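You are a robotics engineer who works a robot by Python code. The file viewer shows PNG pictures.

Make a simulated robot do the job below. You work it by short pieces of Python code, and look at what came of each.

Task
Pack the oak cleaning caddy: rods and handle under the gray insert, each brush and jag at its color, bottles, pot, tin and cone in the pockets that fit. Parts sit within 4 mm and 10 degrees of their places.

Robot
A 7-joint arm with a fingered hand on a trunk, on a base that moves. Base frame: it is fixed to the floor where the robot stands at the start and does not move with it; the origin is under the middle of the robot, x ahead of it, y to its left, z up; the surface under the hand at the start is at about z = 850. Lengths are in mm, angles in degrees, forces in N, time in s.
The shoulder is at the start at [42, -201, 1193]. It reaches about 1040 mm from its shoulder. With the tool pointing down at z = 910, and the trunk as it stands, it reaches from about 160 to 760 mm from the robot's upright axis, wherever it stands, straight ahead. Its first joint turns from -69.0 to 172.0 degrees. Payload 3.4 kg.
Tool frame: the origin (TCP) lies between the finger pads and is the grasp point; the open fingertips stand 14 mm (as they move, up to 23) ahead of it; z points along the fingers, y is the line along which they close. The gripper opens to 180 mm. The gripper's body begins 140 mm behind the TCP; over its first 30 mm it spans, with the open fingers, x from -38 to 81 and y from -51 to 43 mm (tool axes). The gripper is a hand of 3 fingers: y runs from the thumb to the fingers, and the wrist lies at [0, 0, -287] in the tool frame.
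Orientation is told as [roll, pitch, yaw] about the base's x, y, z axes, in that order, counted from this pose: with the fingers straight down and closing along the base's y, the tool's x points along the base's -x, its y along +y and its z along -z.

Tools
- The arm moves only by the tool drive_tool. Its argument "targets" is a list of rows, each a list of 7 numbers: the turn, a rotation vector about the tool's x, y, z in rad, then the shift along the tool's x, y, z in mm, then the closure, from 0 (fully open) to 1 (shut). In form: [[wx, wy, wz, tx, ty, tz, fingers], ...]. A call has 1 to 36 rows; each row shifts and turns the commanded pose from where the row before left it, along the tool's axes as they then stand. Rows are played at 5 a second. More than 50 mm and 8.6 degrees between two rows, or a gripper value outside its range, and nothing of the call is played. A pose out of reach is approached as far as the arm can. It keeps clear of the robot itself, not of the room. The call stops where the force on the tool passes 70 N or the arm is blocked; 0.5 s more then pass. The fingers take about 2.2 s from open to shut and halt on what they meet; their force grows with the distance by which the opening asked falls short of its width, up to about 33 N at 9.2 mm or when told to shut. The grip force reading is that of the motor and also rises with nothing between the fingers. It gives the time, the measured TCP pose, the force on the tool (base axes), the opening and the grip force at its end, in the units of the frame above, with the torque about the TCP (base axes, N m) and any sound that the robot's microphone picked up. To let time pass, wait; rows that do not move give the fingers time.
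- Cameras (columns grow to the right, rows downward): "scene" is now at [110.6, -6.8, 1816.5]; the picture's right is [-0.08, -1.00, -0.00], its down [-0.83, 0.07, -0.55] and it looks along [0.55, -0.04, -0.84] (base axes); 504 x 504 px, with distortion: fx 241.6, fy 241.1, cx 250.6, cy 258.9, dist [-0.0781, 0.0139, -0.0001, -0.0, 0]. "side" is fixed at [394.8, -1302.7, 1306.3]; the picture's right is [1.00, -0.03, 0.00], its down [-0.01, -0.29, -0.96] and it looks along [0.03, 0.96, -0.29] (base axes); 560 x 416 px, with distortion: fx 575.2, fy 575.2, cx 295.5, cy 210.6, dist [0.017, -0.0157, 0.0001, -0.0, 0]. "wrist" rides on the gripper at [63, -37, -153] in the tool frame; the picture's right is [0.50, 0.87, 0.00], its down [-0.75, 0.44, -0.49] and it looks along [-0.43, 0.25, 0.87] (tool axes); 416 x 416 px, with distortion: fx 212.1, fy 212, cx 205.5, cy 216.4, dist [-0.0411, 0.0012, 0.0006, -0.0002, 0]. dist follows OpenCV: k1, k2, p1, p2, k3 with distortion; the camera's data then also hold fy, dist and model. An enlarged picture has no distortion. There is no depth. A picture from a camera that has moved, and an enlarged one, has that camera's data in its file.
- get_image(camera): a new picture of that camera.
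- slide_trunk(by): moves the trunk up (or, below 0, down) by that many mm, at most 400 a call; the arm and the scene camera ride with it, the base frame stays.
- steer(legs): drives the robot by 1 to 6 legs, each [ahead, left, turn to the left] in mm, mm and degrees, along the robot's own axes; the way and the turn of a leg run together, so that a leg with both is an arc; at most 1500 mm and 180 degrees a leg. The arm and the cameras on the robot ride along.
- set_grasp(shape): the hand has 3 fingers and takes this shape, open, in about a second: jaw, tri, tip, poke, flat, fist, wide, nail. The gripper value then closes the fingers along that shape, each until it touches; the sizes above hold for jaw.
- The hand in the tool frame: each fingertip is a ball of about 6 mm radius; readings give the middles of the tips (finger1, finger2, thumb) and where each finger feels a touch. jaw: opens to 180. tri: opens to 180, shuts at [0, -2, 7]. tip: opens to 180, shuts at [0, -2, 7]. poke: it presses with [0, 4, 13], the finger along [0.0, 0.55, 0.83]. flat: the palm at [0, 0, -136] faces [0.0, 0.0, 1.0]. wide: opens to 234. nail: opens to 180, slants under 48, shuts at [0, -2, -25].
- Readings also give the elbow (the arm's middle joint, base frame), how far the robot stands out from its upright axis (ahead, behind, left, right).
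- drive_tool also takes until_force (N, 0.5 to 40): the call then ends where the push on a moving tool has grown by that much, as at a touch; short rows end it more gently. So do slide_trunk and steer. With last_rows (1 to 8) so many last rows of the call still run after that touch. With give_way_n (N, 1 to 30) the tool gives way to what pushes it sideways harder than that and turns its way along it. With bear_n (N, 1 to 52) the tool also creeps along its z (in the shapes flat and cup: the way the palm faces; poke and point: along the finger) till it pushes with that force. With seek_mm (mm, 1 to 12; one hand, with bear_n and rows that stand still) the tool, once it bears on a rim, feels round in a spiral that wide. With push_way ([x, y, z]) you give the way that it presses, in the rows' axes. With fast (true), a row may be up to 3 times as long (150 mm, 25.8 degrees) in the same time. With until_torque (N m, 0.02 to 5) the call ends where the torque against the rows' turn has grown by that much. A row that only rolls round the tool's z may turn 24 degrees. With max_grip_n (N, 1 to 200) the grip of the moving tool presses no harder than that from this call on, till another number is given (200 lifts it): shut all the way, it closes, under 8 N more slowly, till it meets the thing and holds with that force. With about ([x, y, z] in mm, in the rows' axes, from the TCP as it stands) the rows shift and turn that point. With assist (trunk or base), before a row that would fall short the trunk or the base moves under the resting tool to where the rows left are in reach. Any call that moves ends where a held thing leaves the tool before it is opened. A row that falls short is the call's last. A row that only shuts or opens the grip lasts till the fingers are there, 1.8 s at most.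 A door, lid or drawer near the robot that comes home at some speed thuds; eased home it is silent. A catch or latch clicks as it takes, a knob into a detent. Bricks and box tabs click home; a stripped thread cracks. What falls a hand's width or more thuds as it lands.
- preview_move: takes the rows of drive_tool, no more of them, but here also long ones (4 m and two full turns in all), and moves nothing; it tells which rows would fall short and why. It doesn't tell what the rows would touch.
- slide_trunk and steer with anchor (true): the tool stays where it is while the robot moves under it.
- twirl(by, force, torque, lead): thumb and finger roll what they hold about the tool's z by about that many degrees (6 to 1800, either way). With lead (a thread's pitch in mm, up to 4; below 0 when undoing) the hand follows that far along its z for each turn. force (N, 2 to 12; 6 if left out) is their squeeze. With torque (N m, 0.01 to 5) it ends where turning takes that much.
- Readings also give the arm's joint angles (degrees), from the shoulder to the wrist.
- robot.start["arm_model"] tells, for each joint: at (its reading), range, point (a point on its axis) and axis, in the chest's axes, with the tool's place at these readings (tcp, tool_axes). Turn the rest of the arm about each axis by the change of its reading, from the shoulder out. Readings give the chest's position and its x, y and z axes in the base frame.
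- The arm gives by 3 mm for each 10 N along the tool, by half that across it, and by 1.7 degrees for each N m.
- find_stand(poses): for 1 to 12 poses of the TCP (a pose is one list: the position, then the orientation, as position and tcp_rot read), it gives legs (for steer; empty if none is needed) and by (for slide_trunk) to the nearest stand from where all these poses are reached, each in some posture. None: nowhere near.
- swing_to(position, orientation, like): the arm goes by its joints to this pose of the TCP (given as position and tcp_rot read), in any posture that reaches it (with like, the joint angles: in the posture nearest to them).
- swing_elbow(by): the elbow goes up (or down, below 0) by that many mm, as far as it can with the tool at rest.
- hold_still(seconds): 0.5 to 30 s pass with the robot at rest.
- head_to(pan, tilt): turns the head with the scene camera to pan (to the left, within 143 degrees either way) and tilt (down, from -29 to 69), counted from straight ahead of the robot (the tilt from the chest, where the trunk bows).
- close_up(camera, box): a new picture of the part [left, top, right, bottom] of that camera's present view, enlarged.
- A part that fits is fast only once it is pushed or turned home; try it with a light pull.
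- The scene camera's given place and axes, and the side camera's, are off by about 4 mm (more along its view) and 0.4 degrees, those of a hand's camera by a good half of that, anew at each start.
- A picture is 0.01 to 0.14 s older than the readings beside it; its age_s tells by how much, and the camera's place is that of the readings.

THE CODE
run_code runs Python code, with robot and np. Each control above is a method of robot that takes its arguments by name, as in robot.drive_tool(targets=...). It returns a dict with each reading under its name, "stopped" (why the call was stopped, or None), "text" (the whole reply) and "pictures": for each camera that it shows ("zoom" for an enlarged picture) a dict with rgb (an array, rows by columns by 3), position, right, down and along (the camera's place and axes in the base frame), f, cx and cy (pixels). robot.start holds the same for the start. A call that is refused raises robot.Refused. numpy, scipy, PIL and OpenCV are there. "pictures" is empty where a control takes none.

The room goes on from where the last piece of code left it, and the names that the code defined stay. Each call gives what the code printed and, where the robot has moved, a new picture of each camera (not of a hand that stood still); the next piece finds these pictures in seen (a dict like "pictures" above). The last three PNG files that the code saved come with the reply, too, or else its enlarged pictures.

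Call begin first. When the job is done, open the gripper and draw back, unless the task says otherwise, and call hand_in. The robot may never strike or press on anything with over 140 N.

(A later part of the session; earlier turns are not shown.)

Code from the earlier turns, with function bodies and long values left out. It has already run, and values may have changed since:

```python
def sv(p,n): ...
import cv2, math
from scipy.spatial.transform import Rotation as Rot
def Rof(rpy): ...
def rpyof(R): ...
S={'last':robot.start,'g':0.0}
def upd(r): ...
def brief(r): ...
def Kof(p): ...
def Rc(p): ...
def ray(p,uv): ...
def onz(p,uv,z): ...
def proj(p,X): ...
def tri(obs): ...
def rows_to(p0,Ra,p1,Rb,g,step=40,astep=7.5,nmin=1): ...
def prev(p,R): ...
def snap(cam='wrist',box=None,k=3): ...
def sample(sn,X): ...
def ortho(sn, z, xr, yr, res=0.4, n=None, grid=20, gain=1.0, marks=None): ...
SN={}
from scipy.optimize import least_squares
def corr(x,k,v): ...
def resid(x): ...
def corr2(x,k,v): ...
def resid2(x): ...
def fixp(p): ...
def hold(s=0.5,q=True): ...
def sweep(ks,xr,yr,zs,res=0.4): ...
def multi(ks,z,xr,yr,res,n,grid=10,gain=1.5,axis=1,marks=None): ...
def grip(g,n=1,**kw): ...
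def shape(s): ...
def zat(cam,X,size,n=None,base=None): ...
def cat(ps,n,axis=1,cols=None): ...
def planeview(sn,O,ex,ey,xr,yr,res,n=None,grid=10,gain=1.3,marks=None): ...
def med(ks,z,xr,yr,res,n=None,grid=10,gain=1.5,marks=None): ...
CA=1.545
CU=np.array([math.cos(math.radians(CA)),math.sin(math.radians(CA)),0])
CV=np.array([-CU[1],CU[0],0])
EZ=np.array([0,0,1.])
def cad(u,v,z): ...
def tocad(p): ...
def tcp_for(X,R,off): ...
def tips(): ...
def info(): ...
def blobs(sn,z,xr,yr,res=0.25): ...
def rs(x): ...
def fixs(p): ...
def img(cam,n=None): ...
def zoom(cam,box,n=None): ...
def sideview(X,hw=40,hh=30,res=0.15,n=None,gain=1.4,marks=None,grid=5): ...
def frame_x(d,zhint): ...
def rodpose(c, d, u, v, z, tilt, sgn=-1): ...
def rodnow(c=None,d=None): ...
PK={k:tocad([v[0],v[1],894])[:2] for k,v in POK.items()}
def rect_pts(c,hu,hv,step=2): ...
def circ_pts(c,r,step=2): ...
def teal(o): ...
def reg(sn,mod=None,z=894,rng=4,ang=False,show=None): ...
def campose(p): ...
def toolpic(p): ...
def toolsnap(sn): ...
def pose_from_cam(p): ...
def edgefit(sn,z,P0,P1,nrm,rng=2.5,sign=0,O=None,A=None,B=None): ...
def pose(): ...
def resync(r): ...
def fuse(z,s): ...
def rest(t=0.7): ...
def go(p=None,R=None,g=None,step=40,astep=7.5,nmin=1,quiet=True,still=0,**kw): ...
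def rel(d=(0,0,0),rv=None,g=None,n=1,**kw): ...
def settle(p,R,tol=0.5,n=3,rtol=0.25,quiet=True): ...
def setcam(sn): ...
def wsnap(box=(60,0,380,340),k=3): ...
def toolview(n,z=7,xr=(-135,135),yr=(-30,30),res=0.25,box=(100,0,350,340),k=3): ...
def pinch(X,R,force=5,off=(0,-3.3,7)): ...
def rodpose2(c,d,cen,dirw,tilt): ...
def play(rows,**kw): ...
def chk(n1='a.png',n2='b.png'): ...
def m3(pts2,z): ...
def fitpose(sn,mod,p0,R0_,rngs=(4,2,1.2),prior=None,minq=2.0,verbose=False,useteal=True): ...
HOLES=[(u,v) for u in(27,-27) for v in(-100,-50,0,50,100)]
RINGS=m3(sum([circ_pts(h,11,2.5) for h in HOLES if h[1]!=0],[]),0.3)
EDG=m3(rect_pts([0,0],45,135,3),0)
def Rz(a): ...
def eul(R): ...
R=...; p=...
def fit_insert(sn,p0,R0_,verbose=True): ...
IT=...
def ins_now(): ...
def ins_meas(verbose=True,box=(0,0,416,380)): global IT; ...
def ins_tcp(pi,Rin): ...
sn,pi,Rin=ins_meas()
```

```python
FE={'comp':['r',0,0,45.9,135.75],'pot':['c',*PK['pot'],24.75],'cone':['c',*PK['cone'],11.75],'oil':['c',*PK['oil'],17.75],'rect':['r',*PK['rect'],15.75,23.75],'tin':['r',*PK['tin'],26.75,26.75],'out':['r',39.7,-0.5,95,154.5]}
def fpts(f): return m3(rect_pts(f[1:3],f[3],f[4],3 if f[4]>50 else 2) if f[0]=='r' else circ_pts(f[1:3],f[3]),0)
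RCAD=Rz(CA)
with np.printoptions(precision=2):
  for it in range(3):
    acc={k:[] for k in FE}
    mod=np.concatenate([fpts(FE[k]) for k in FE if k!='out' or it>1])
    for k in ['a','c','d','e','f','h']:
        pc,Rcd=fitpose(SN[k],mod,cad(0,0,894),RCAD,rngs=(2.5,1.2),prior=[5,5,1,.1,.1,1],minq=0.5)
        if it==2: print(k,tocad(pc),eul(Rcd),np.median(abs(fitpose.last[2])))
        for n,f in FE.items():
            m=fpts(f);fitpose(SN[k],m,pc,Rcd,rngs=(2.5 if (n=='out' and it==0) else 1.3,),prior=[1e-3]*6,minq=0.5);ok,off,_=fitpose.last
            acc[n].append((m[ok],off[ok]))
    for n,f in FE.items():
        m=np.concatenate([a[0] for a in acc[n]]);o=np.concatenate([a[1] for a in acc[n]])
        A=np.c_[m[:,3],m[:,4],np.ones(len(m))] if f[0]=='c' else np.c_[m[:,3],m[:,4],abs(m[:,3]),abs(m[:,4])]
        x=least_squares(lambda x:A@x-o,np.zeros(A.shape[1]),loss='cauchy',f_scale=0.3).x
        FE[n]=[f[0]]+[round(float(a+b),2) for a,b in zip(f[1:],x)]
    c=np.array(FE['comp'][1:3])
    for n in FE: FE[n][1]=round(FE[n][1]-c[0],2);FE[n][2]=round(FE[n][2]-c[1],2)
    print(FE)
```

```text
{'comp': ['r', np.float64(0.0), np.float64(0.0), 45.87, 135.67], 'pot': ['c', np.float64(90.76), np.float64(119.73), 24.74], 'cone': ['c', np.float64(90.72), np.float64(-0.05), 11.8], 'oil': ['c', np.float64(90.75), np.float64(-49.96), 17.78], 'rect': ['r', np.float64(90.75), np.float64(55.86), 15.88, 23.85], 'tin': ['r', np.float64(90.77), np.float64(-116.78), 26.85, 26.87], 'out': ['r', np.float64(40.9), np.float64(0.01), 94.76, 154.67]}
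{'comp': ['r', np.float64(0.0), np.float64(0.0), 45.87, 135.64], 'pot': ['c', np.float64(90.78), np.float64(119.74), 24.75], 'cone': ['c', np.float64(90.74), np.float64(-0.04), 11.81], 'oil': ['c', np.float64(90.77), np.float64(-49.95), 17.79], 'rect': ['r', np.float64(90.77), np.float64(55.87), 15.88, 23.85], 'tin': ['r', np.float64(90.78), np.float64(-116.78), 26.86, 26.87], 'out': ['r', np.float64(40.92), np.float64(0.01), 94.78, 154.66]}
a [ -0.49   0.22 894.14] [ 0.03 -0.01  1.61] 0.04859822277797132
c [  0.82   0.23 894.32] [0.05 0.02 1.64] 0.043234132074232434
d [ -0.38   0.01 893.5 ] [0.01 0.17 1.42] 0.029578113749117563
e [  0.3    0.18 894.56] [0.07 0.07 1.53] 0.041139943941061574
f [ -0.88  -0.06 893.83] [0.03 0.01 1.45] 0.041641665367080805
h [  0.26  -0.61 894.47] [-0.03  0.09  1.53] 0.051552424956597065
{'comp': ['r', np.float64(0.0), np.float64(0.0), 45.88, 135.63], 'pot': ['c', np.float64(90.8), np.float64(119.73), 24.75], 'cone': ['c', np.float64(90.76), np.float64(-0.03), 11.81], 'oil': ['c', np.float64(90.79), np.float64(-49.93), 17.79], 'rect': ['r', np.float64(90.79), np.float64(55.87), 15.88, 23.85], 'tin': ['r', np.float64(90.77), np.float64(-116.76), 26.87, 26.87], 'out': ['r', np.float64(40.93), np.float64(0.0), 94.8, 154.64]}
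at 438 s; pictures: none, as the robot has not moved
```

```python
CMOD=np.concatenate([fpts(FE[k]) for k in FE if k!='comp']);CMOD_ALL=np.concatenate([fpts(FE[k]) for k in FE])
def fit_caddy(sn,occ=None,mod=None,verbose=False):
    mod=CMOD if mod is None else mod;c=np.array(sn['base']['position'])
    if occ is not None:
        pi,Rin=occ;X=cad(0,0,894)+mod[:,:3]@RCAD.T;keep=np.ones(len(mod),bool)
        cl=Rin.T@(c-pi);Xl=(X-pi)@Rin
        for zz in (0,-14):
            t=(zz-cl[2])/(Xl[:,2]-cl[2]);Q=cl+t[:,None]*(Xl-cl);keep&=~((abs(Q[:,0])<49)&(Q[:,1]<139)&(Q[:,1]>-150)&(t<1.02))
        mod=mod[keep]
    return fitpose(sn,mod,cad(0,0,894),RCAD,rngs=(3,1.5,1.0),prior=[5,5,1,.1,.1,1],minq=0.5,verbose=verbose)
def ins_err(n='a.png'):
    sn,pi,Rin=ins_meas(box=(0,0,416,380))
    pc,Rcd=fit_caddy(sn,(pi,Rin),verbose=True)
    e=Rcd.T@(pi-Rin[:,2]*14-pc);a=eul(Rcd.T@Rin)
    with np.printoptions(precision=2): print('caddy',tocad(pc),eul(Rcd),' insert bottom rel',e,a)
    if n: planeview(sn,pc,-Rcd[:,1],-Rcd[:,0],[-165,165],[-140,65],0.3,n,gain=1.6,grid=0,marks=[(-q[1],-q[0],0.3) for q in CMOD_ALL])
    return e,a,pi,Rin,pc,Rcd
go(*ins_tcp(cad(-0.5,0,928),RCAD),step=12);T,R=ins_tcp(cad(-0.5,0,913),RCAD);go(T,R,step=3,until_force=3);settle(T,R,n=1)
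e,a,pi,Rin,pc,Rcd=ins_err()
```

```text
holes 1 fit n 200 med 0.018
in hand [-1.4  -7.01 21.67] [-179.84    1.45  -86.57]
fit n 324 med 0.04
caddy [ -0.56  -0.74 894.01] [ 0.05 -0.01  1.51]  insert bottom rel [0.35 0.43 4.21] [-0.26  0.1   0.27]
at 443 s; pictures: scene, wrist, side, a.png
```

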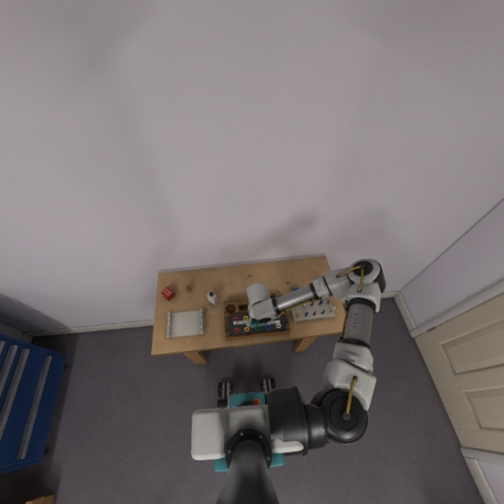

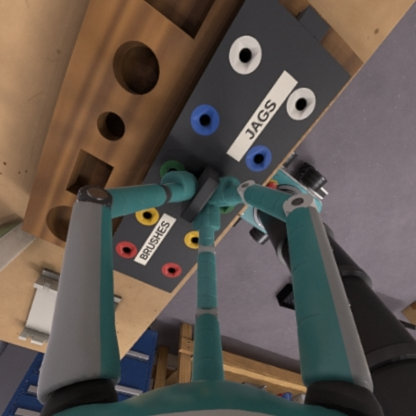

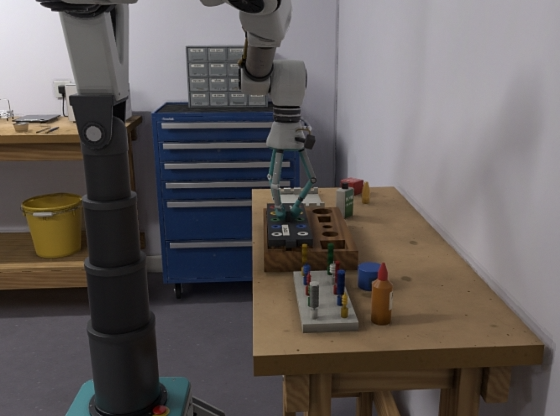

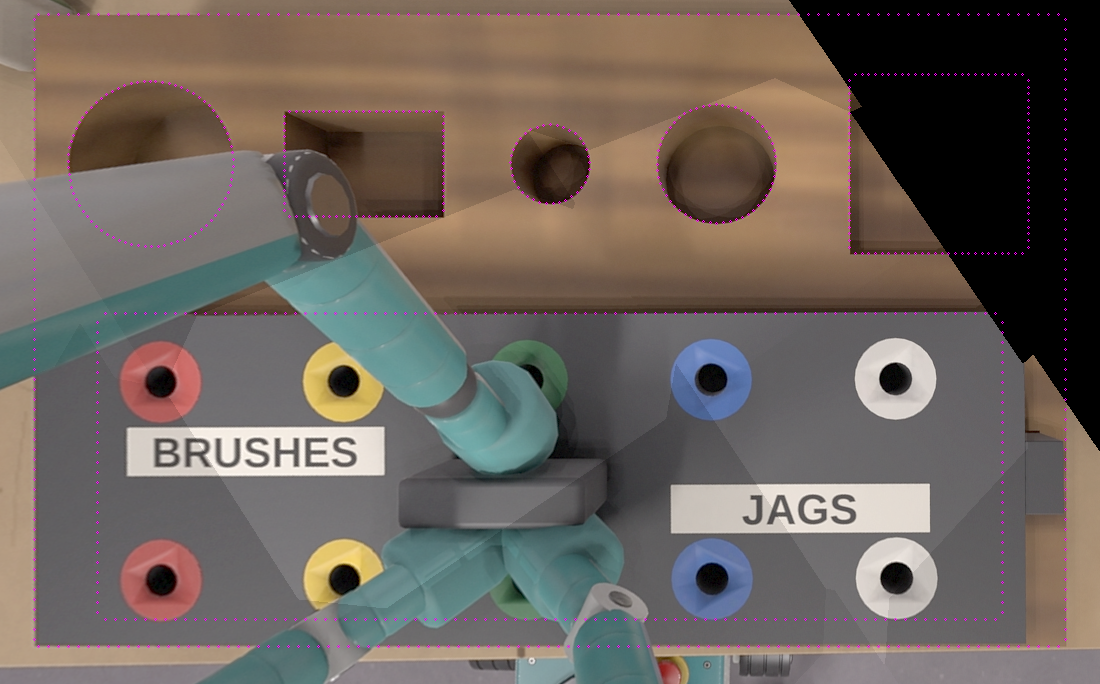

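```python
def ins_fix(e,a,zb,k=1.0,**kw):
    p,R=pose();pi,Rin=ins_now();b=pi-Rin[:,2]*14
    Q=Rot.from_rotvec(RCAD@np.radians(-a*k)).as_matrix()
    d=RCAD@np.array([-e[0]*k,-e[1]*k,zb-e[2]])
    return go(b+d+Q@(p-b),Q@R,**kw)
ins_fix(e,a,1.5,step=1.5,until_force=3);rest();info()
e,a,pi,Rin,pc,Rcd=ins_err(None)
sideview(cad(0,-135,898),55,15,0.1,'a.png',gain=1.8);
```

```text
pos [408.0, -74.8, 930.8] [1.7, -0.1, 94.7] F [0.47, 0.06, -3.62] Tq [0.0, 0.0, -0.04] gap 15.2 gf 22.2 tips [[3.0, 3.5, 4.9], [-6.0, 3.3, 5.2], [-0.2, -15.6, 6.3]] touch [[2.7, -0.4, 6.4], [-4.9, -0.5, 5.7], [0.5, -11.6, 6.2]]
holes 1 fit n 199 med 0.021
in hand [-1.36 -6.98 21.74] [-179.71    1.58  -86.87]
fit n 324 med 0.04
caddy [ -0.01  -1.53 893.35] [-0.07  0.11  1.59]  insert bottom rel [-0.61  1.14  2.01] [0.42 0.06 0.05]
at 444 s; pictures: scene, wrist, side, a.png
```

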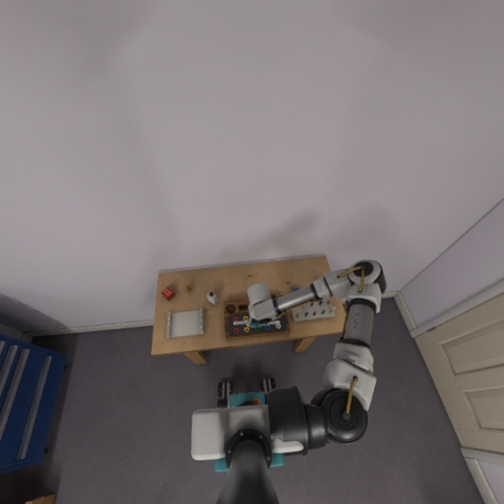

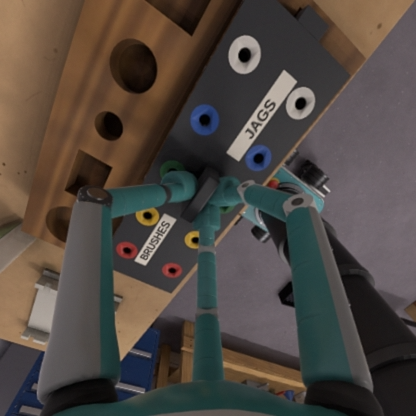

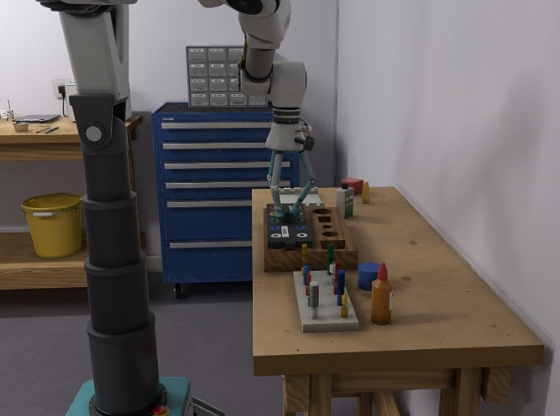

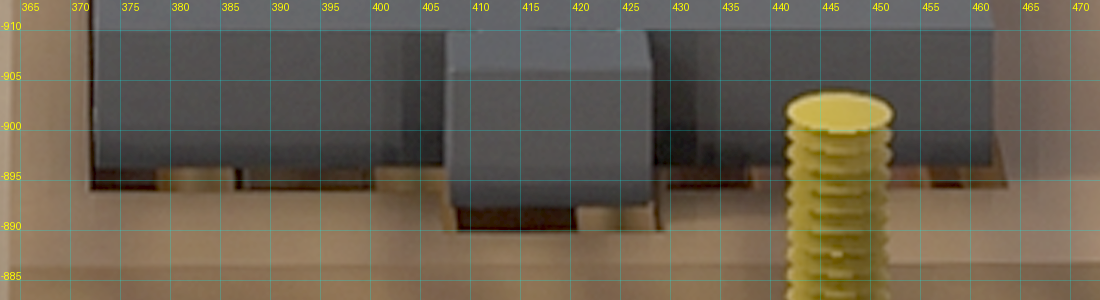

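```python
for i in range(4):
    ins_fix(e,a*0,max(e[2]-0.5,1.0),k=0.9,step=1.5,until_force=3);rest()
    e,a,pi,Rin,pc,Rcd=ins_err(None)
    if abs(e[0])<0.35 and abs(e[1])<0.35: break
if abs(e[0])<0.35 and abs(e[1])<0.35:
    rel(-EZ*5,n=6,until_force=3);rest();info()
    e,a,pi,Rin,pc,Rcd=ins_err(None)
sideview(cad(0,-135,898),55,15,0.1,'a.png',gain=1.8);
```

```text
holes 0 fit n 199 med 0.021
in hand [-1.37 -6.98 21.75] [-179.71    1.58  -86.88]
fit n 329 med 0.041
caddy [ -0.7   -1.22 893.22] [-0.01  0.04  1.5 ]  insert bottom rel [ 0.6  -0.    1.89] [0.42 0.02 0.05]
holes 1 fit n 199 med 0.02
in hand [-1.36 -6.99 21.75] [-179.71    1.58  -86.87]
fit n 324 med 0.041
caddy [ -0.62  -1.38 893.92] [0.03 0.05 1.53]  insert bottom rel [-0.32  0.17  0.8 ] [0.42 0.04 0.06]
 pos [408.0, -75.7, 925.1] [1.7, -0.1, 94.7] F [-0.09, 0.06, -3.07] Tq [0.03, 0.02, 0.0] gap 15.2 gf 22.2 tips [[3.0, 3.5, 4.9], [-6.0, 3.3, 5.2], [-0.2, -15.6, 6.3]] touch [[2.9, -0.1, 5.8], [-5.8, 0.3, 5.2], [-0.1, -11.7, 6.2]]
holes 1 fit n 200 med 0.021
in hand [-1.36 -6.98 21.77] [-179.71    1.59  -86.87]
fit n 351 med 0.039
caddy [ -0.94  -0.3  893.2 ] [-0.09 -0.    1.53]  insert bottom rel [ 0.21 -0.88 -3.53] [0.41 0.08 0.06]
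at 449 s; pictures: scene, wrist, side, a.png
```

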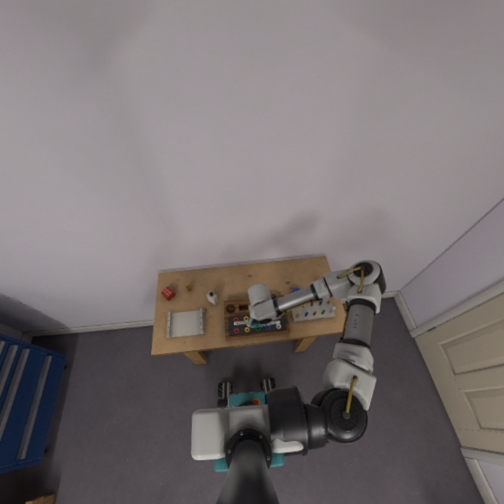

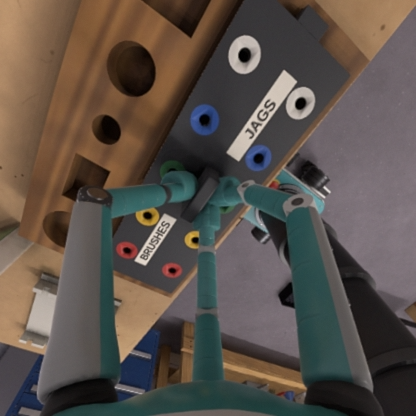

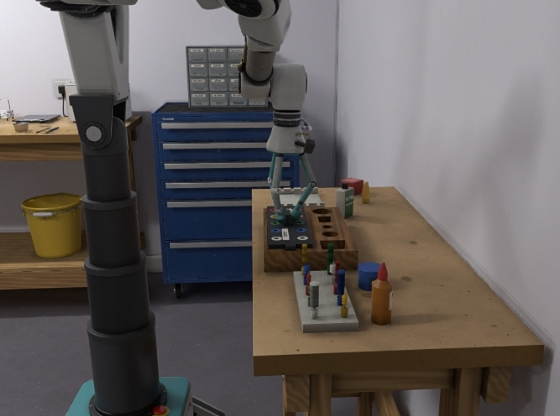

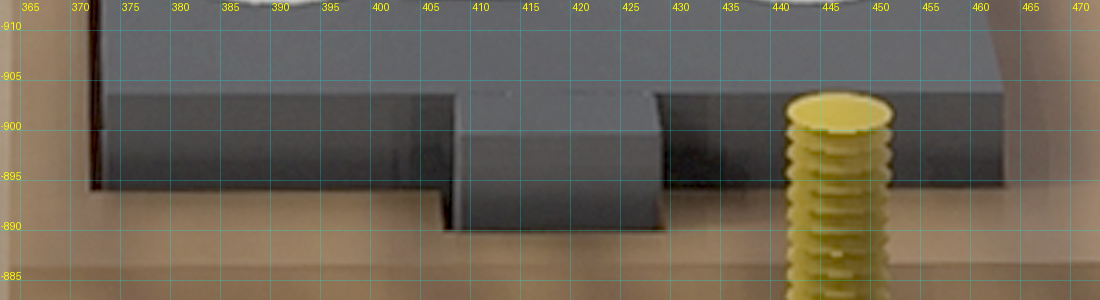

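```python
r=rel(-EZ*12+CV*0.7-CU*0.2,n=10,until_force=4.5);rest();info()
e,a,pi,Rin,pc,Rcd=ins_err(None)
sideview(cad(0,-135,898),55,15,0.1,'a.png',gain=1.8);
```

```text
t 451.6 pos [406.4, -75.3, 918.8] rot [1.7, -0.1, 94.7] F [-0.3, 0.4, -3.8] gap 15.2 gf 22.1 stop stopped in row 10: the force on the tool changed by as much as was asked; the commanded pose now lies on the row's line, as far along as the tool got
 pos [406.4, -75.3, 918.8] [1.7, -0.1, 94.7] F [-0.15, 0.03, -2.66] Tq [-0.01, 0.04, 0.01] gap 15.2 gf 21.8 tips [[2.6, 3.5, 6.4], [-6.0, 3.3, 5.2], [-0.2, -15.6, 6.3]] touch [[2.6, 1.0, 7.3], [-4.9, -0.4, 6.1], [0.0, -12.4, 6.0]]
holes 2 fit n 199 med 0.019
in hand [-1.24 -6.9  21.6 ] [179.87   1.66 -86.84]
fit n 435 med 0.048
caddy [ -0.57  -0.66 894.49] [ 0.03 -0.02  1.57]  insert bottom rel [ -0.98   0.07 -11.53] [ 0.04 -0.02  0.02]
at 452 s; pictures: scene, wrist, side, a.png
```

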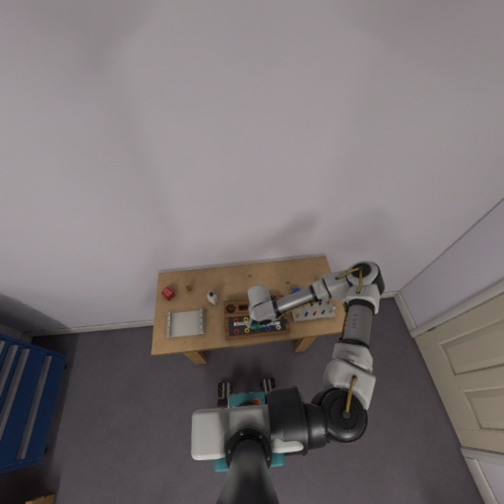

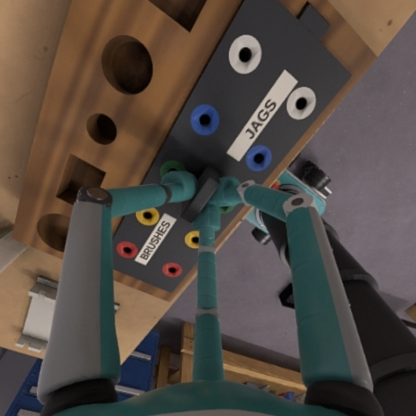

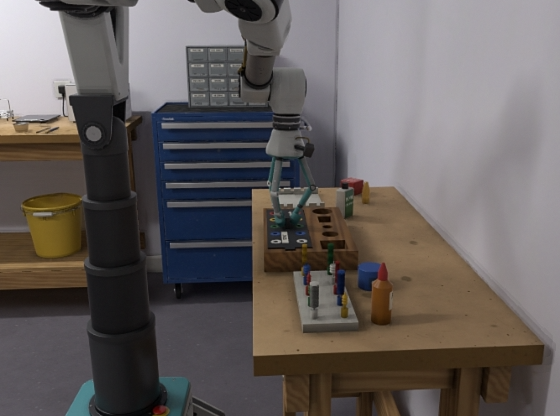

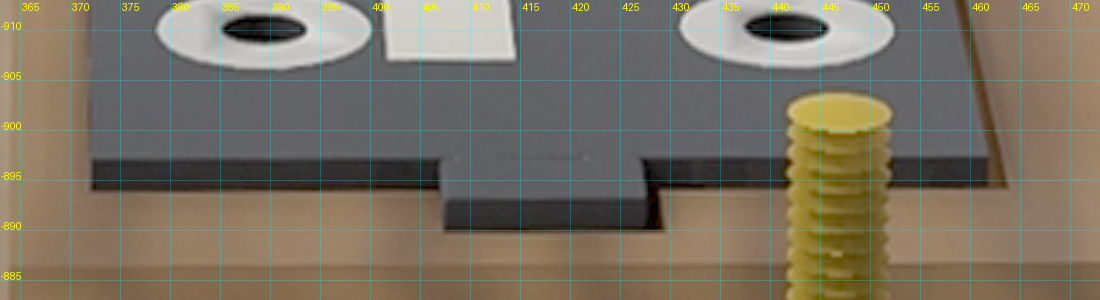

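```python
for i in range(4):
    rel(-EZ*0.7+(CU*0.6 if i==0 else 0));hold(1);f=S['last']['mean force'];print(f)
    if f[2]>-0.7: break
grip(0.9,2);grip(0.83,2);hold();info()
rel(EZ*40,n=5,until_force=3);go(cad(0,0,990),[0,0,91.5],g=0.4);rest()
sn=wsnap([0,0,416,380]);SN['ins']=sn
pi,Rin=fit_insert(sn,cad(0,0,896.5),RCAD);pc,Rcd=fit_caddy(sn,(pi,Rin),verbose=True)
with np.printoptions(precision=2): print(tocad(pc),eul(Rcd),Rcd.T@(pi-pc),eul(Rcd.T@Rin))
planeview(sn,pc,-Rcd[:,1],-Rcd[:,0],[-165,165],[-140,65],0.3,'b.png',gain=1.6,grid=0)
sideview(cad(0,-135,898),55,15,0.1,'a.png',gain=1.8);
```

```text
[-0.08, 0.09, -2.91]
[-0.36, -0.44, -0.37]
 pos [407.9, -76.2, 917.2] [1.7, -0.1, 94.7] F [-0.22, -0.27, 0.23] Tq [0.0, 0.0, 0.02] gap 30.9 gf 0.0 tips [[19.0, 11.5, 7.9], [-18.5, 11.0, 6.9], [-0.2, -22.0, 7.1]] touch None
holes 5 fit n 222 med 0.031
fit n 472 med 0.031
[ -0.8   -1.24 893.99] [-0.08  0.01  1.49] [0.2  0.02 2.3 ] [0.02 0.03 0.02]
at 461 s; pictures: scene, wrist, side, b.png, a.png
```

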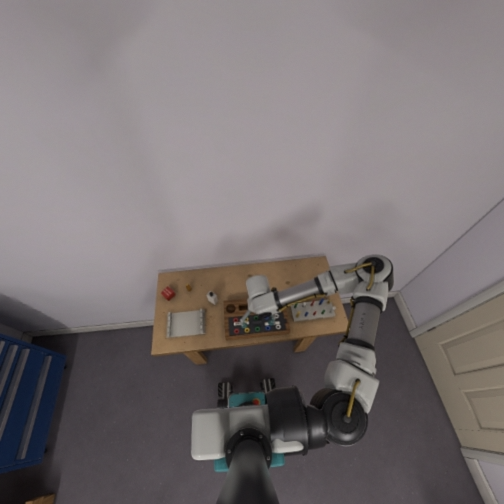

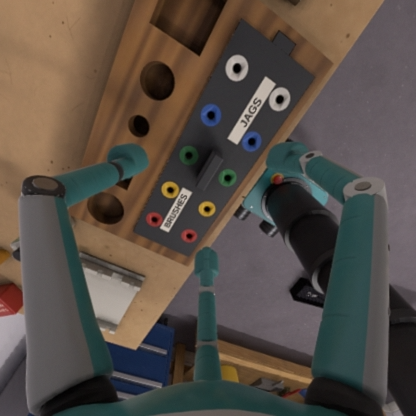

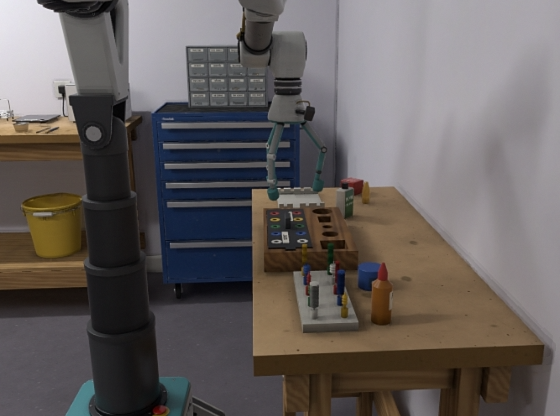

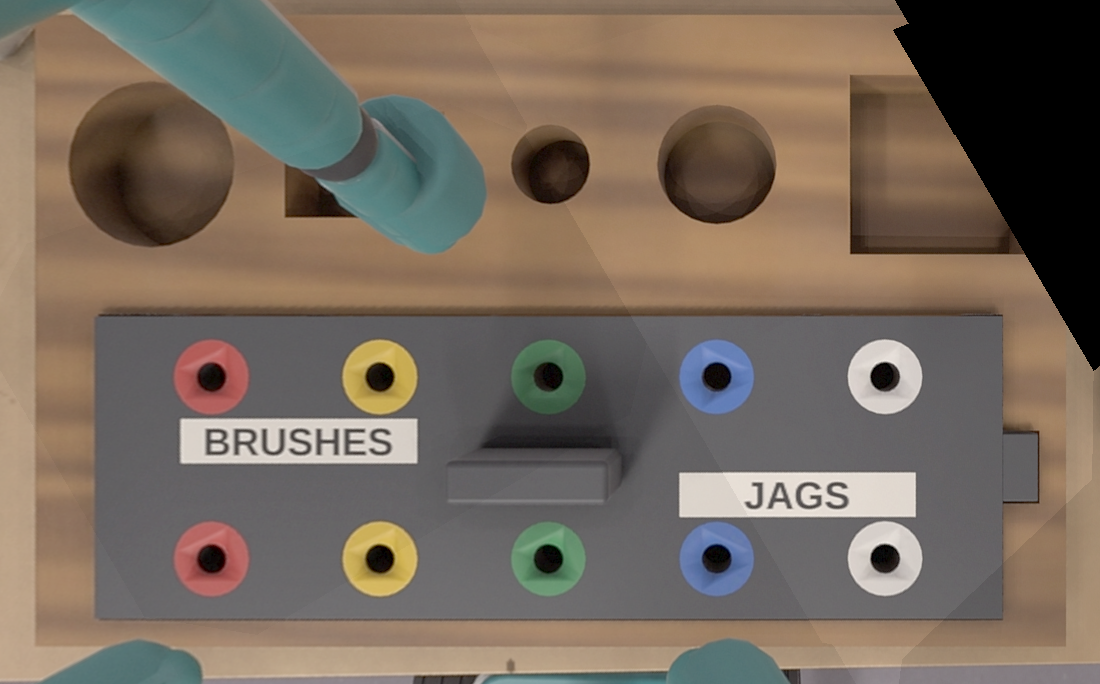

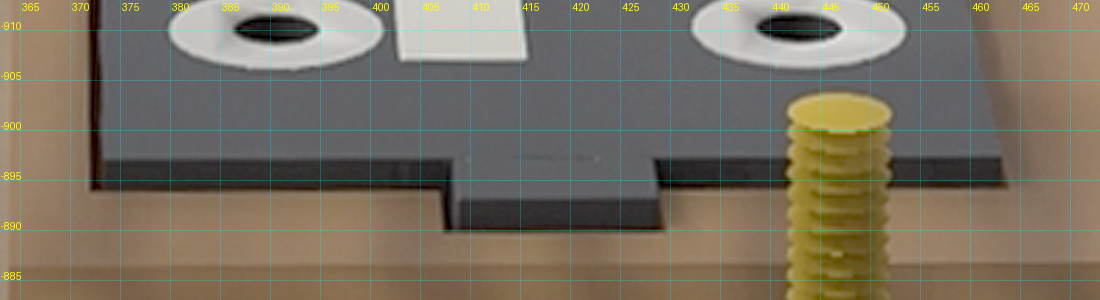

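```python
go([450,-330,1010],[0,0,91.5],g=0.3);rest();SN['s1']=wsnap([40,0,380,340])
go([470,-400,1010],[0,0,-88.5],g=0.3);rest();SN['s2']=wsnap([40,0,380,340]);print(S['last']['joint angles'])
print(sweep(['b','s1','s2'],[410,435],[-480,-250],np.arange(855,875,0.5)))
multi(['s1','s2'],863.5,[405,540],[-500,-240],0.25,'a.png',gain=1.2,axis=0)
a=zoom('side',[280,235,373,304]);b=zoom('side',[280,270,373,339]);cat([a,b],'b.png',axis=0)
```

```text
[94.4, 73.7, -113.2, 117.6, 81.6, -72.8, 43.5]
(np.float64(857.0), 0.83)
at 470 s; pictures: scene, wrist, side, a.png, b.png
```

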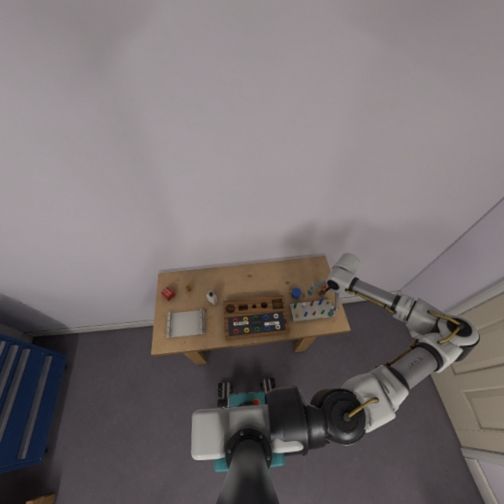

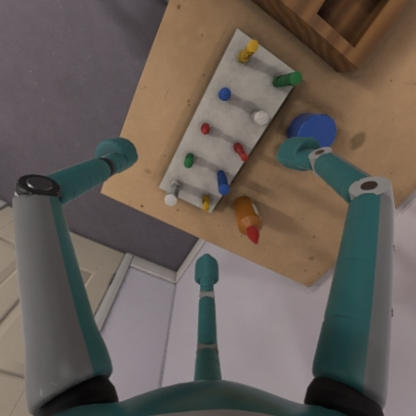

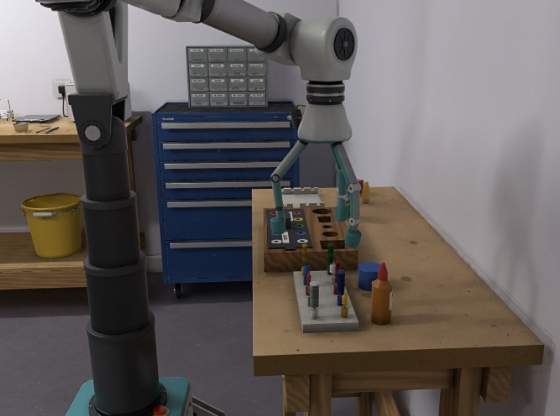

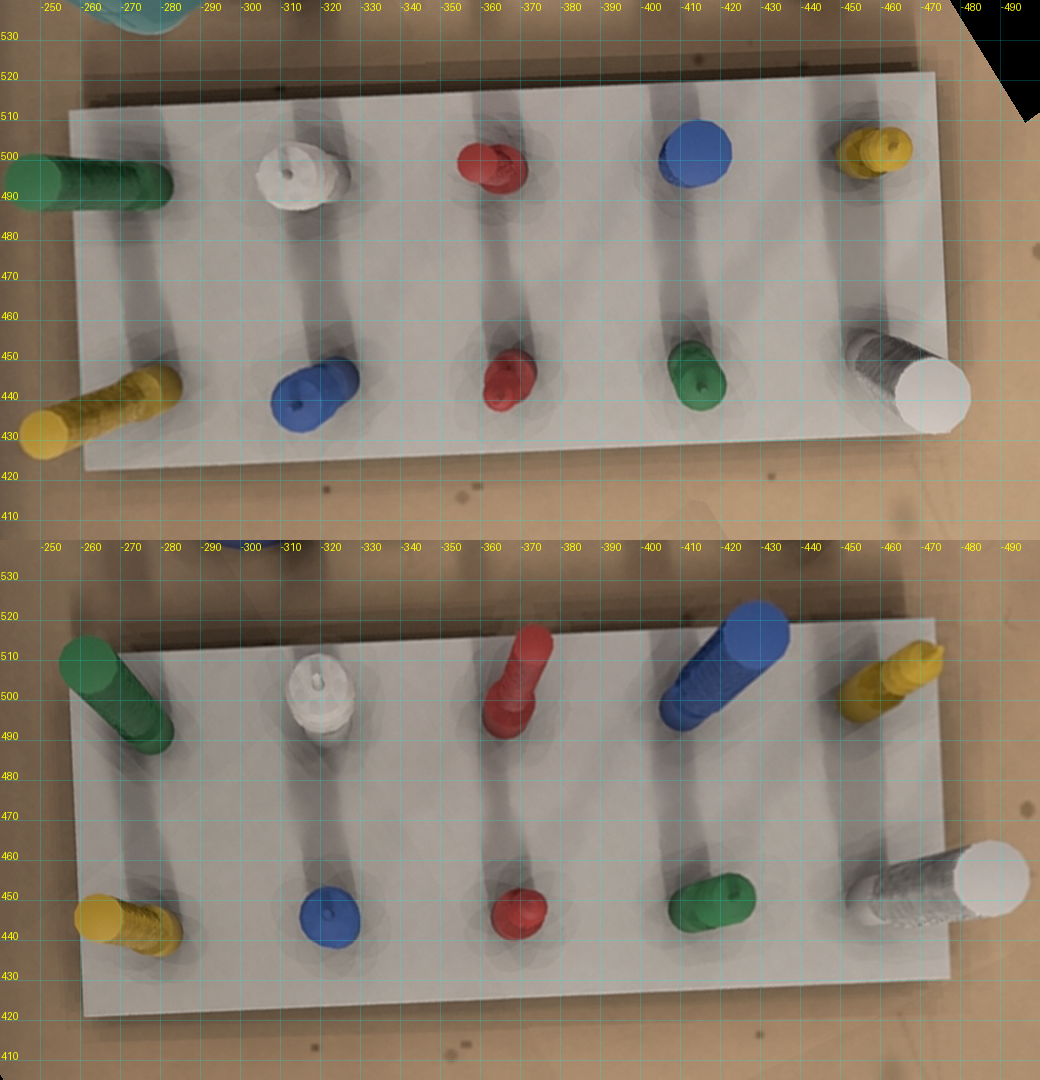

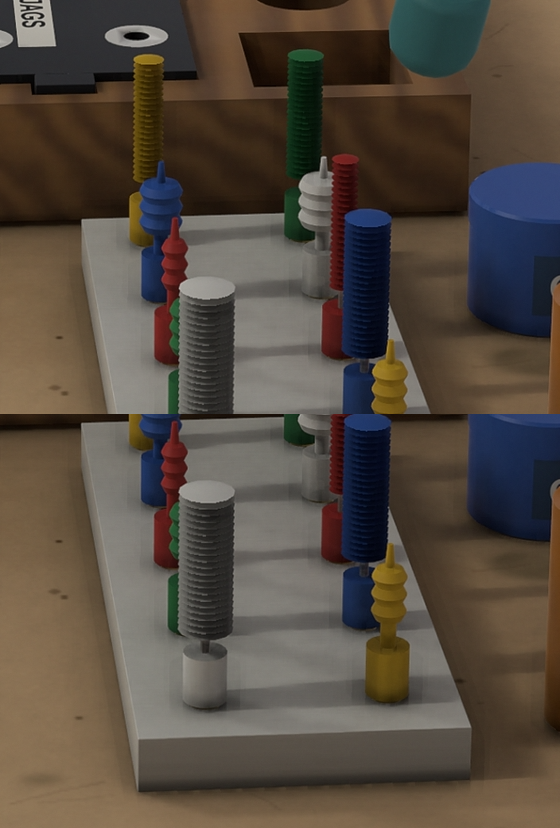

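```python
SA=2.55;SU=Rz(SA)[:,0];SV=Rz(SA)[:,1];SO=np.array([471.5,-367.0,863.5])
ST={}
for (i,j),n in {(1,2):'Bgreen',(1,1):'Jwhite',(1,0):'Bred',(1,-1):'Bblue',(1,-2):'Jyellow',(-1,2):'Byellow',(-1,1):'Jblue',(-1,0):'Jred',(-1,-1):'Jgreen',(-1,-2):'Bwhite'}.items():
    ST[n]=SO+SU*25.5*i+SV*44.2*j
print(ST)
cat([sideview(ST[n]+[0,0,32],16,42,0.12,gain=1.6) for n in ['Bwhite','Jyellow','Byellow','Bgreen']],'a.png')
multi(['s1','s2'],878,[405,540],[-500,-240],0.25,'b.png',gain=1.2,axis=0,marks=list(ST.values()))
```

```text
{'Bgreen': array([ 493. , -277.6,  863.5]), 'Jwhite': array([ 495. , -321.7,  863.5]), 'Bred': array([ 497. , -365.9,  863.5]), 'Bblue': array([ 498.9, -410. ,  863.5]), 'Jyellow': array([ 500.9, -454.2,  863.5]), 'Byellow': array([ 442.1, -279.8,  863.5]), 'Jblue': array([ 444.1, -324. ,  863.5]), 'Jred': array([ 446. , -368.1,  863.5]), 'Jgreen': array([ 448. , -412.3,  863.5]), 'Bwhite': array([ 450. , -456.4,  863.5])}
at 470 s; pictures: a.png, b.png
```

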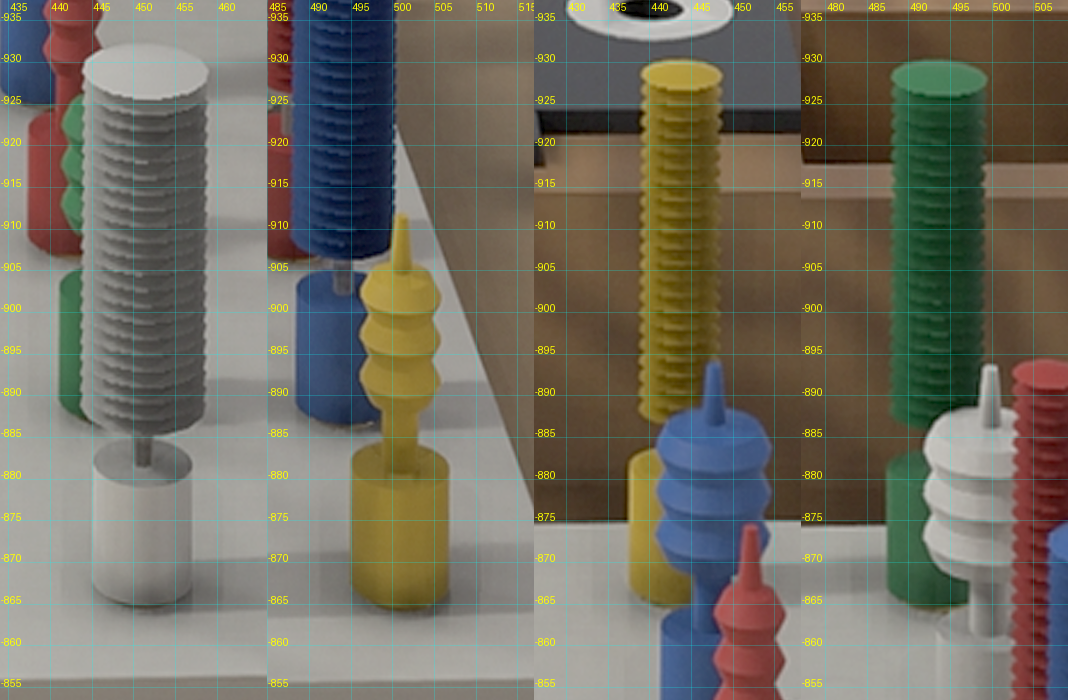

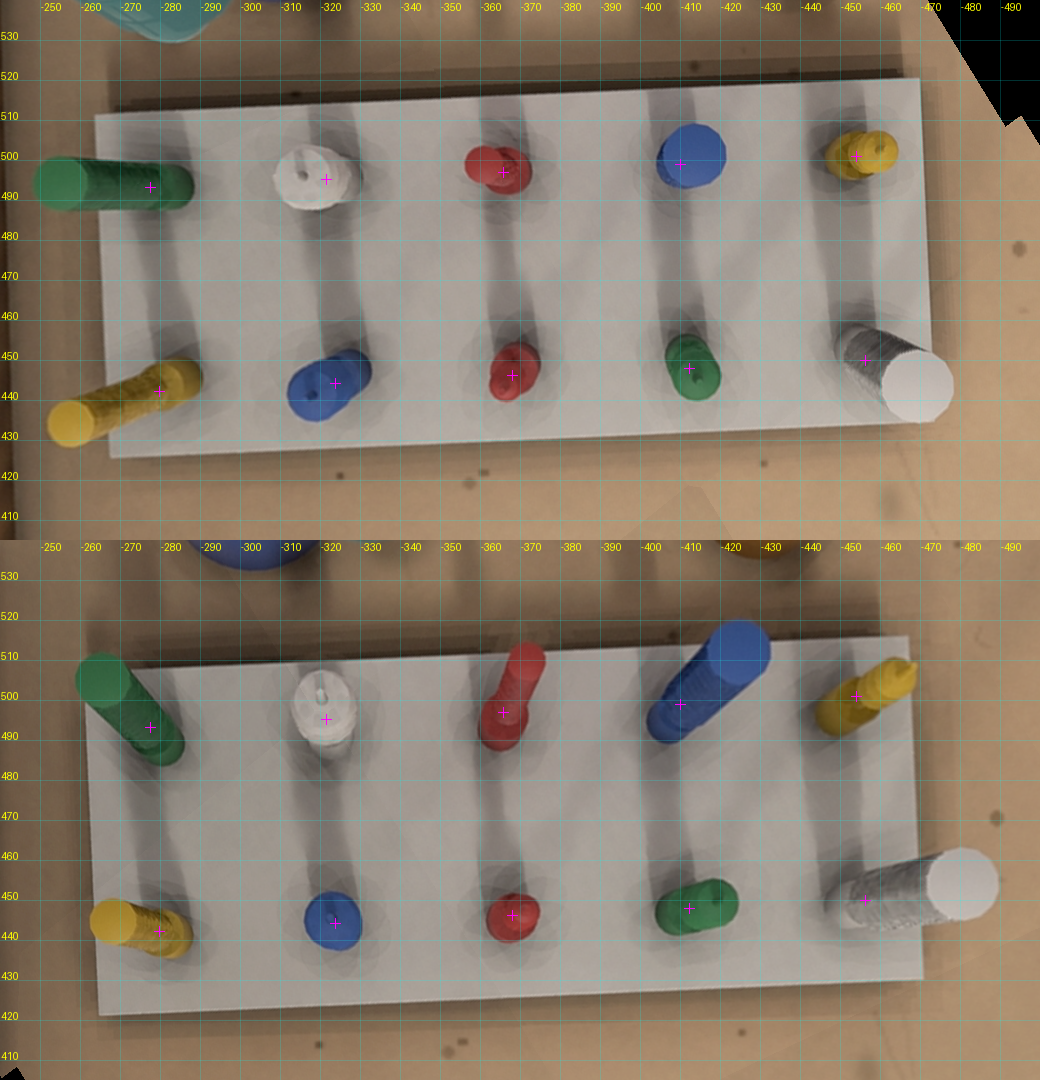

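```python
shape('tip');grip(0.87,2)
Rb=Rof([0,0,-88])
def hover(n,z=950):
    T=np.r_[ST[n][:2],z];go(T+[0,0,15],Rb);go(T,Rb,step=8);settle(T,Rb,n=1,tol=0.8)
    return wsnap([136,100,275,239])
sn=hover('Bred');info()
def circ_fit(sn,c,z,r,rng=2.5,minq=1.0):
    m=m3(circ_pts((0,0),r,0.7),0);c=np.array([c[0],c[1],z],float)
    for g in (rng,1.0):
        fitpose(sn,m,c,np.eye(3),rngs=(g,),prior=[1e-3]*6,minq=minq,useteal=False);ok,off,_=fitpose.last
        A=np.c_[m[ok,3],m[ok,4],np.ones(ok.sum())]
        so=least_squares(lambda x:np.r_[A@x-off[ok],x[2]*0.5],np.zeros(3),loss='cauchy',f_scale=0.2);x=so.x
        c[:2]+=x[:2];r+=x[2];m=m3(circ_pts((0,0),r,0.7),0)
    return c,r,float(np.median(abs(so.fun))),int(ok.sum())
c=ST['Bred']
multi([sn],928.7,[c[0]-25,c[0]+25],[c[1]-25,c[1]+25],0.08,'a.png',grid=5,gain=1.4,marks=[c])
print(circ_fit(sn,c,928.7,4))
```

```text
pos [495.1, -366.0, 950.0] [0.2, -0.1, -87.9] F [-0.17, 0.15, -0.13] Tq [-0.01, 0.01, -0.02] gap 22.9 gf 0.1 tips [[16.8, 9.5, 6.7], [-15.0, 9.2, 6.8], [0.4, -18.1, 7.0]] touch None
(array([ 496.1, -365.2,  928.7]), np.float64(4.089102061119428), 0.09715688043816795, 34)
at 479 s; pictures: scene, wrist, side, a.png
```

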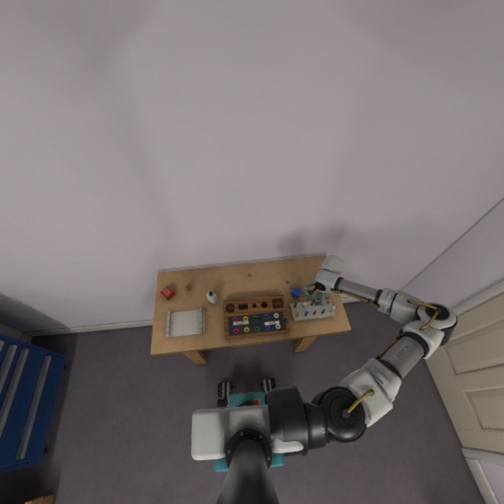

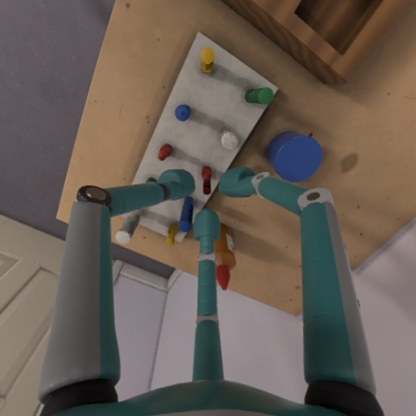

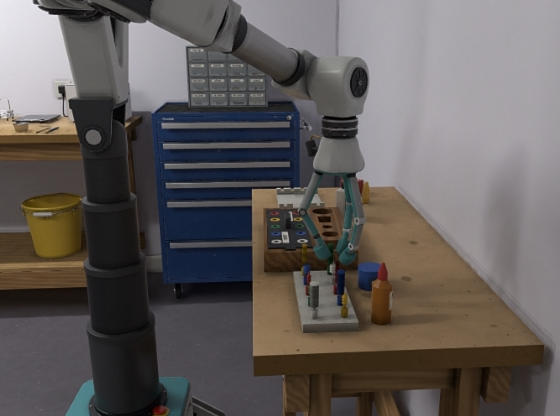

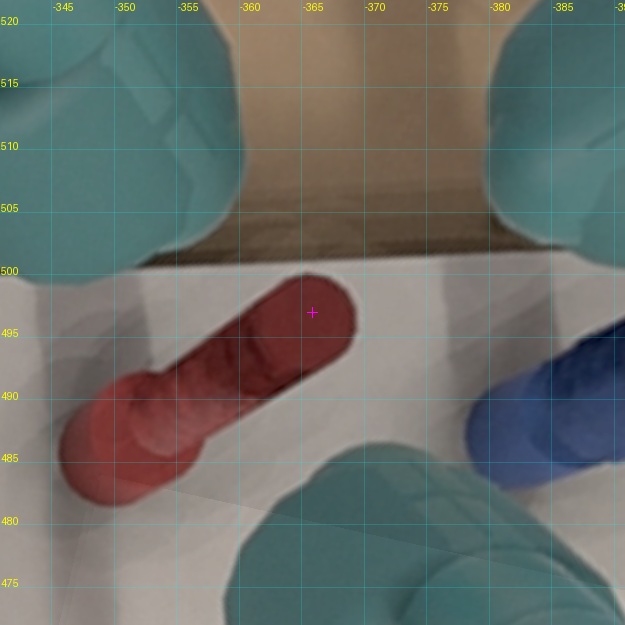

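```python
def take(c,zb,force=5,lift=30):
    T=np.array([c[0],c[1],zb+7]);r=go(T,Rb,step=6,until_force=3)
    assert not r['stopped']
    settle(T,Rb,tol=np.array([0.4,0.4,0.8]),n=2,rtol=0.6)
    grip(1.0,3,max_grip_n=force);grip(1.0,2);hold();info()
    r=rel(EZ*16,n=6,until_force=4);r=rel(EZ*(lift-16),n=3);rest();info()
take([496.1,-365.2],908,lift=70)
p,R=pose()
sideview(p+[0,0,-35],25,45,0.12,'a.png',gain=1.6,marks=[p+R@[0,0,7],p+R@[0,0,48]])
z=zoom('wrist',[172,145,242,215],'b.png')
```

```text
pos [495.9, -365.7, 913.8] [-0.6, 0.2, -88.0] F [0.06, -0.07, -0.25] Tq [0.02, -0.03, -0.01] gap 4.4 gf 5.0 tips [[6.7, 4.3, 6.9], [-6.9, 3.6, 7.4], [-0.6, -8.8, 6.3]] touch [[4.7, 1.3, 6.7], [-3.1, 2.3, 7.9], [0.0, -5.5, 7.0]]
 pos [496.4, -364.5, 985.3] [-0.6, 0.2, -88.0] F [0.14, 0.13, 0.04] Tq [-0.01, -0.02, -0.02] gap 4.2 gf 5.1 tips [[7.1, 3.4, 6.7], [-7.0, 4.0, 6.4], [-0.6, -8.8, 6.3]] touch [[4.3, 0.8, 7.1], [-4.0, 2.1, 7.0], [-0.3, -5.1, 6.7]]
at 490 s; pictures: scene, wrist, side, a.png, b.png
```

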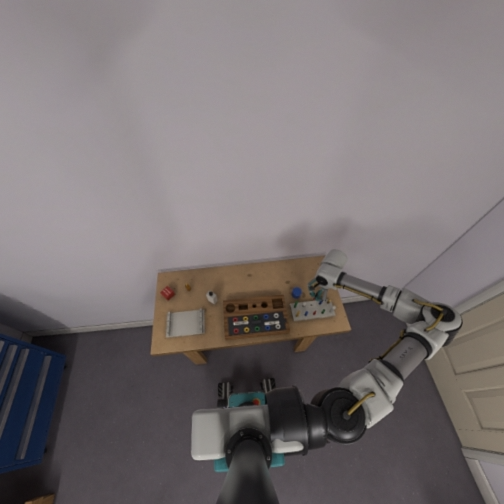

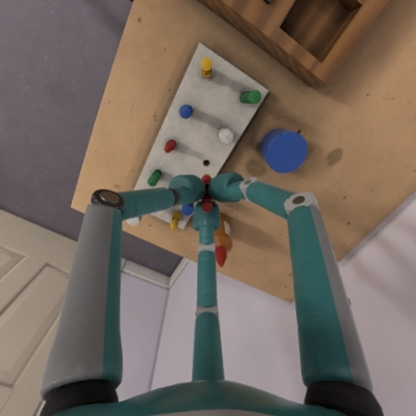

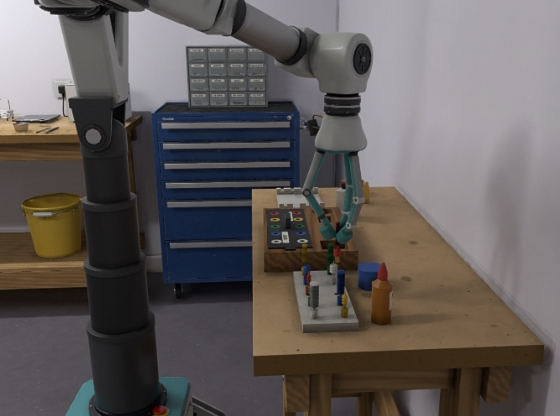

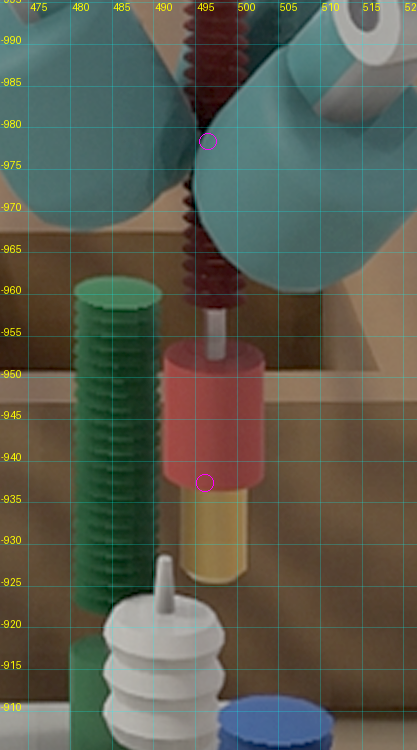

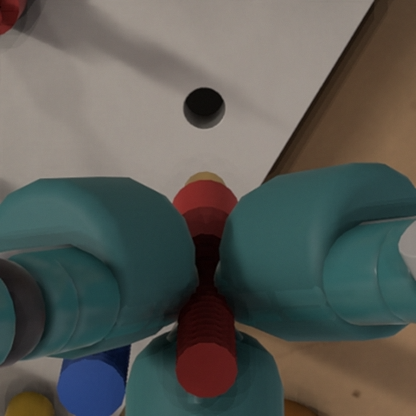

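```python
INS=cad(0.2,0,896.3)
HV={'red':100,'yellow':50,'green':0,'blue':-50,'white':-100}
def holeuv(n): return (27 if n[0]=='B' else -27),HV[n[1:]]
def arc_fit(sn,c,z,r,a0,half,rngs=(2.5,1.0),minq=0.8,fitr=False):
    A=np.radians(np.linspace(a0-half,a0+half,40));c=np.array([c[0],c[1],z],float)
    for g in rngs:
        m=np.c_[r*np.cos(A),r*np.sin(A),0*A,np.cos(A),np.sin(A),0*A]
        fitpose(sn,m,c,np.eye(3),rngs=(g,),prior=[1e-3]*6,minq=minq,useteal=False);ok,off,_=fitpose.last
        if ok.sum()<8: return c,9,0
        so=least_squares(lambda x:m[ok,3:5]@x-off[ok],np.zeros(2),loss='cauchy',f_scale=0.15);c[:2]+=so.x
    return c,float(np.median(abs(so.fun))),int(ok.sum())
def inhand(zc,ztop,rtop,n='a.png'):
    z=toolpic(zoom('wrist',[171,147,241,217]))
    c,q,k=arc_fit(z,[0,0],zc,6,-31,62)
    t,q2,k2=arc_fit(z,[0,0],ztop,rtop,149,95) if rtop else (np.array([0,0,7.]),0,0)
    ax=(c-t)/np.linalg.norm(c-t);tip=c+ax*12
    with np.printoptions(precision=2): print('collar',c,round(q,2),k,'top',t,round(q2,2),k2,'tip',tip,'tilt',np.degrees(ax[:2]))
    if n:
        L=[planeview(z,[0,0,zc],[1,0,0],[0,1,0],[-14,14],[-14,14],0.07,grid=5,gain=1.6,marks=[(c[0],c[1],6)]),planeview(z,[0,0,zc+11],[1,0,0],[0,1,0],[-14,14],[-14,14],0.07,grid=5,gain=1.6,marks=[(tip[0],tip[1],4)]),planeview(z,[0,0,ztop],[1,0,0],[0,1,0],[-14,14],[-14,14],0.07,grid=5,gain=1.6,marks=[(t[0],t[1],rtop or 1)])]
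        cat(L,n)
    return tip,ax
Rp=Rof([0,0,-88.5])
go([450,-150,995],Rp,step=25);go(cad(27+5,75,975),Rp,step=25);rest();info()
tip,ax=inhand(7+908-867.3,7+908-928.7,4)
p,R=pose();sideview(p+[0,0,-45],25,25,0.1,'b.png',gain=1.6,marks=[p+R@tip,p+R@(tip-ax*12)]);
```

```text
pos [443.1, 2.4, 973.5] [-0.2, 0.0, -87.9] F [0.15, -0.15, 0.35] Tq [-0.02, 0.0, 0.0] gap 4.8 gf 4.5 tips [[7.1, 3.4, 6.7], [-6.7, 3.5, 7.7], [-0.6, -8.8, 6.3]] touch [[3.6, 2.4, 8.0], [-3.5, 2.4, 6.8], [0.4, -4.4, 7.5]]
collar [-0.5   0.48 47.7 ] 0.03 40 top [  0.89  -0.89 -13.7 ] 0.03 40 tip [-0.78  0.75 59.69] tilt [-1.3   1.28]
at 495 s; pictures: scene, wrist, side, a.png, b.png
```

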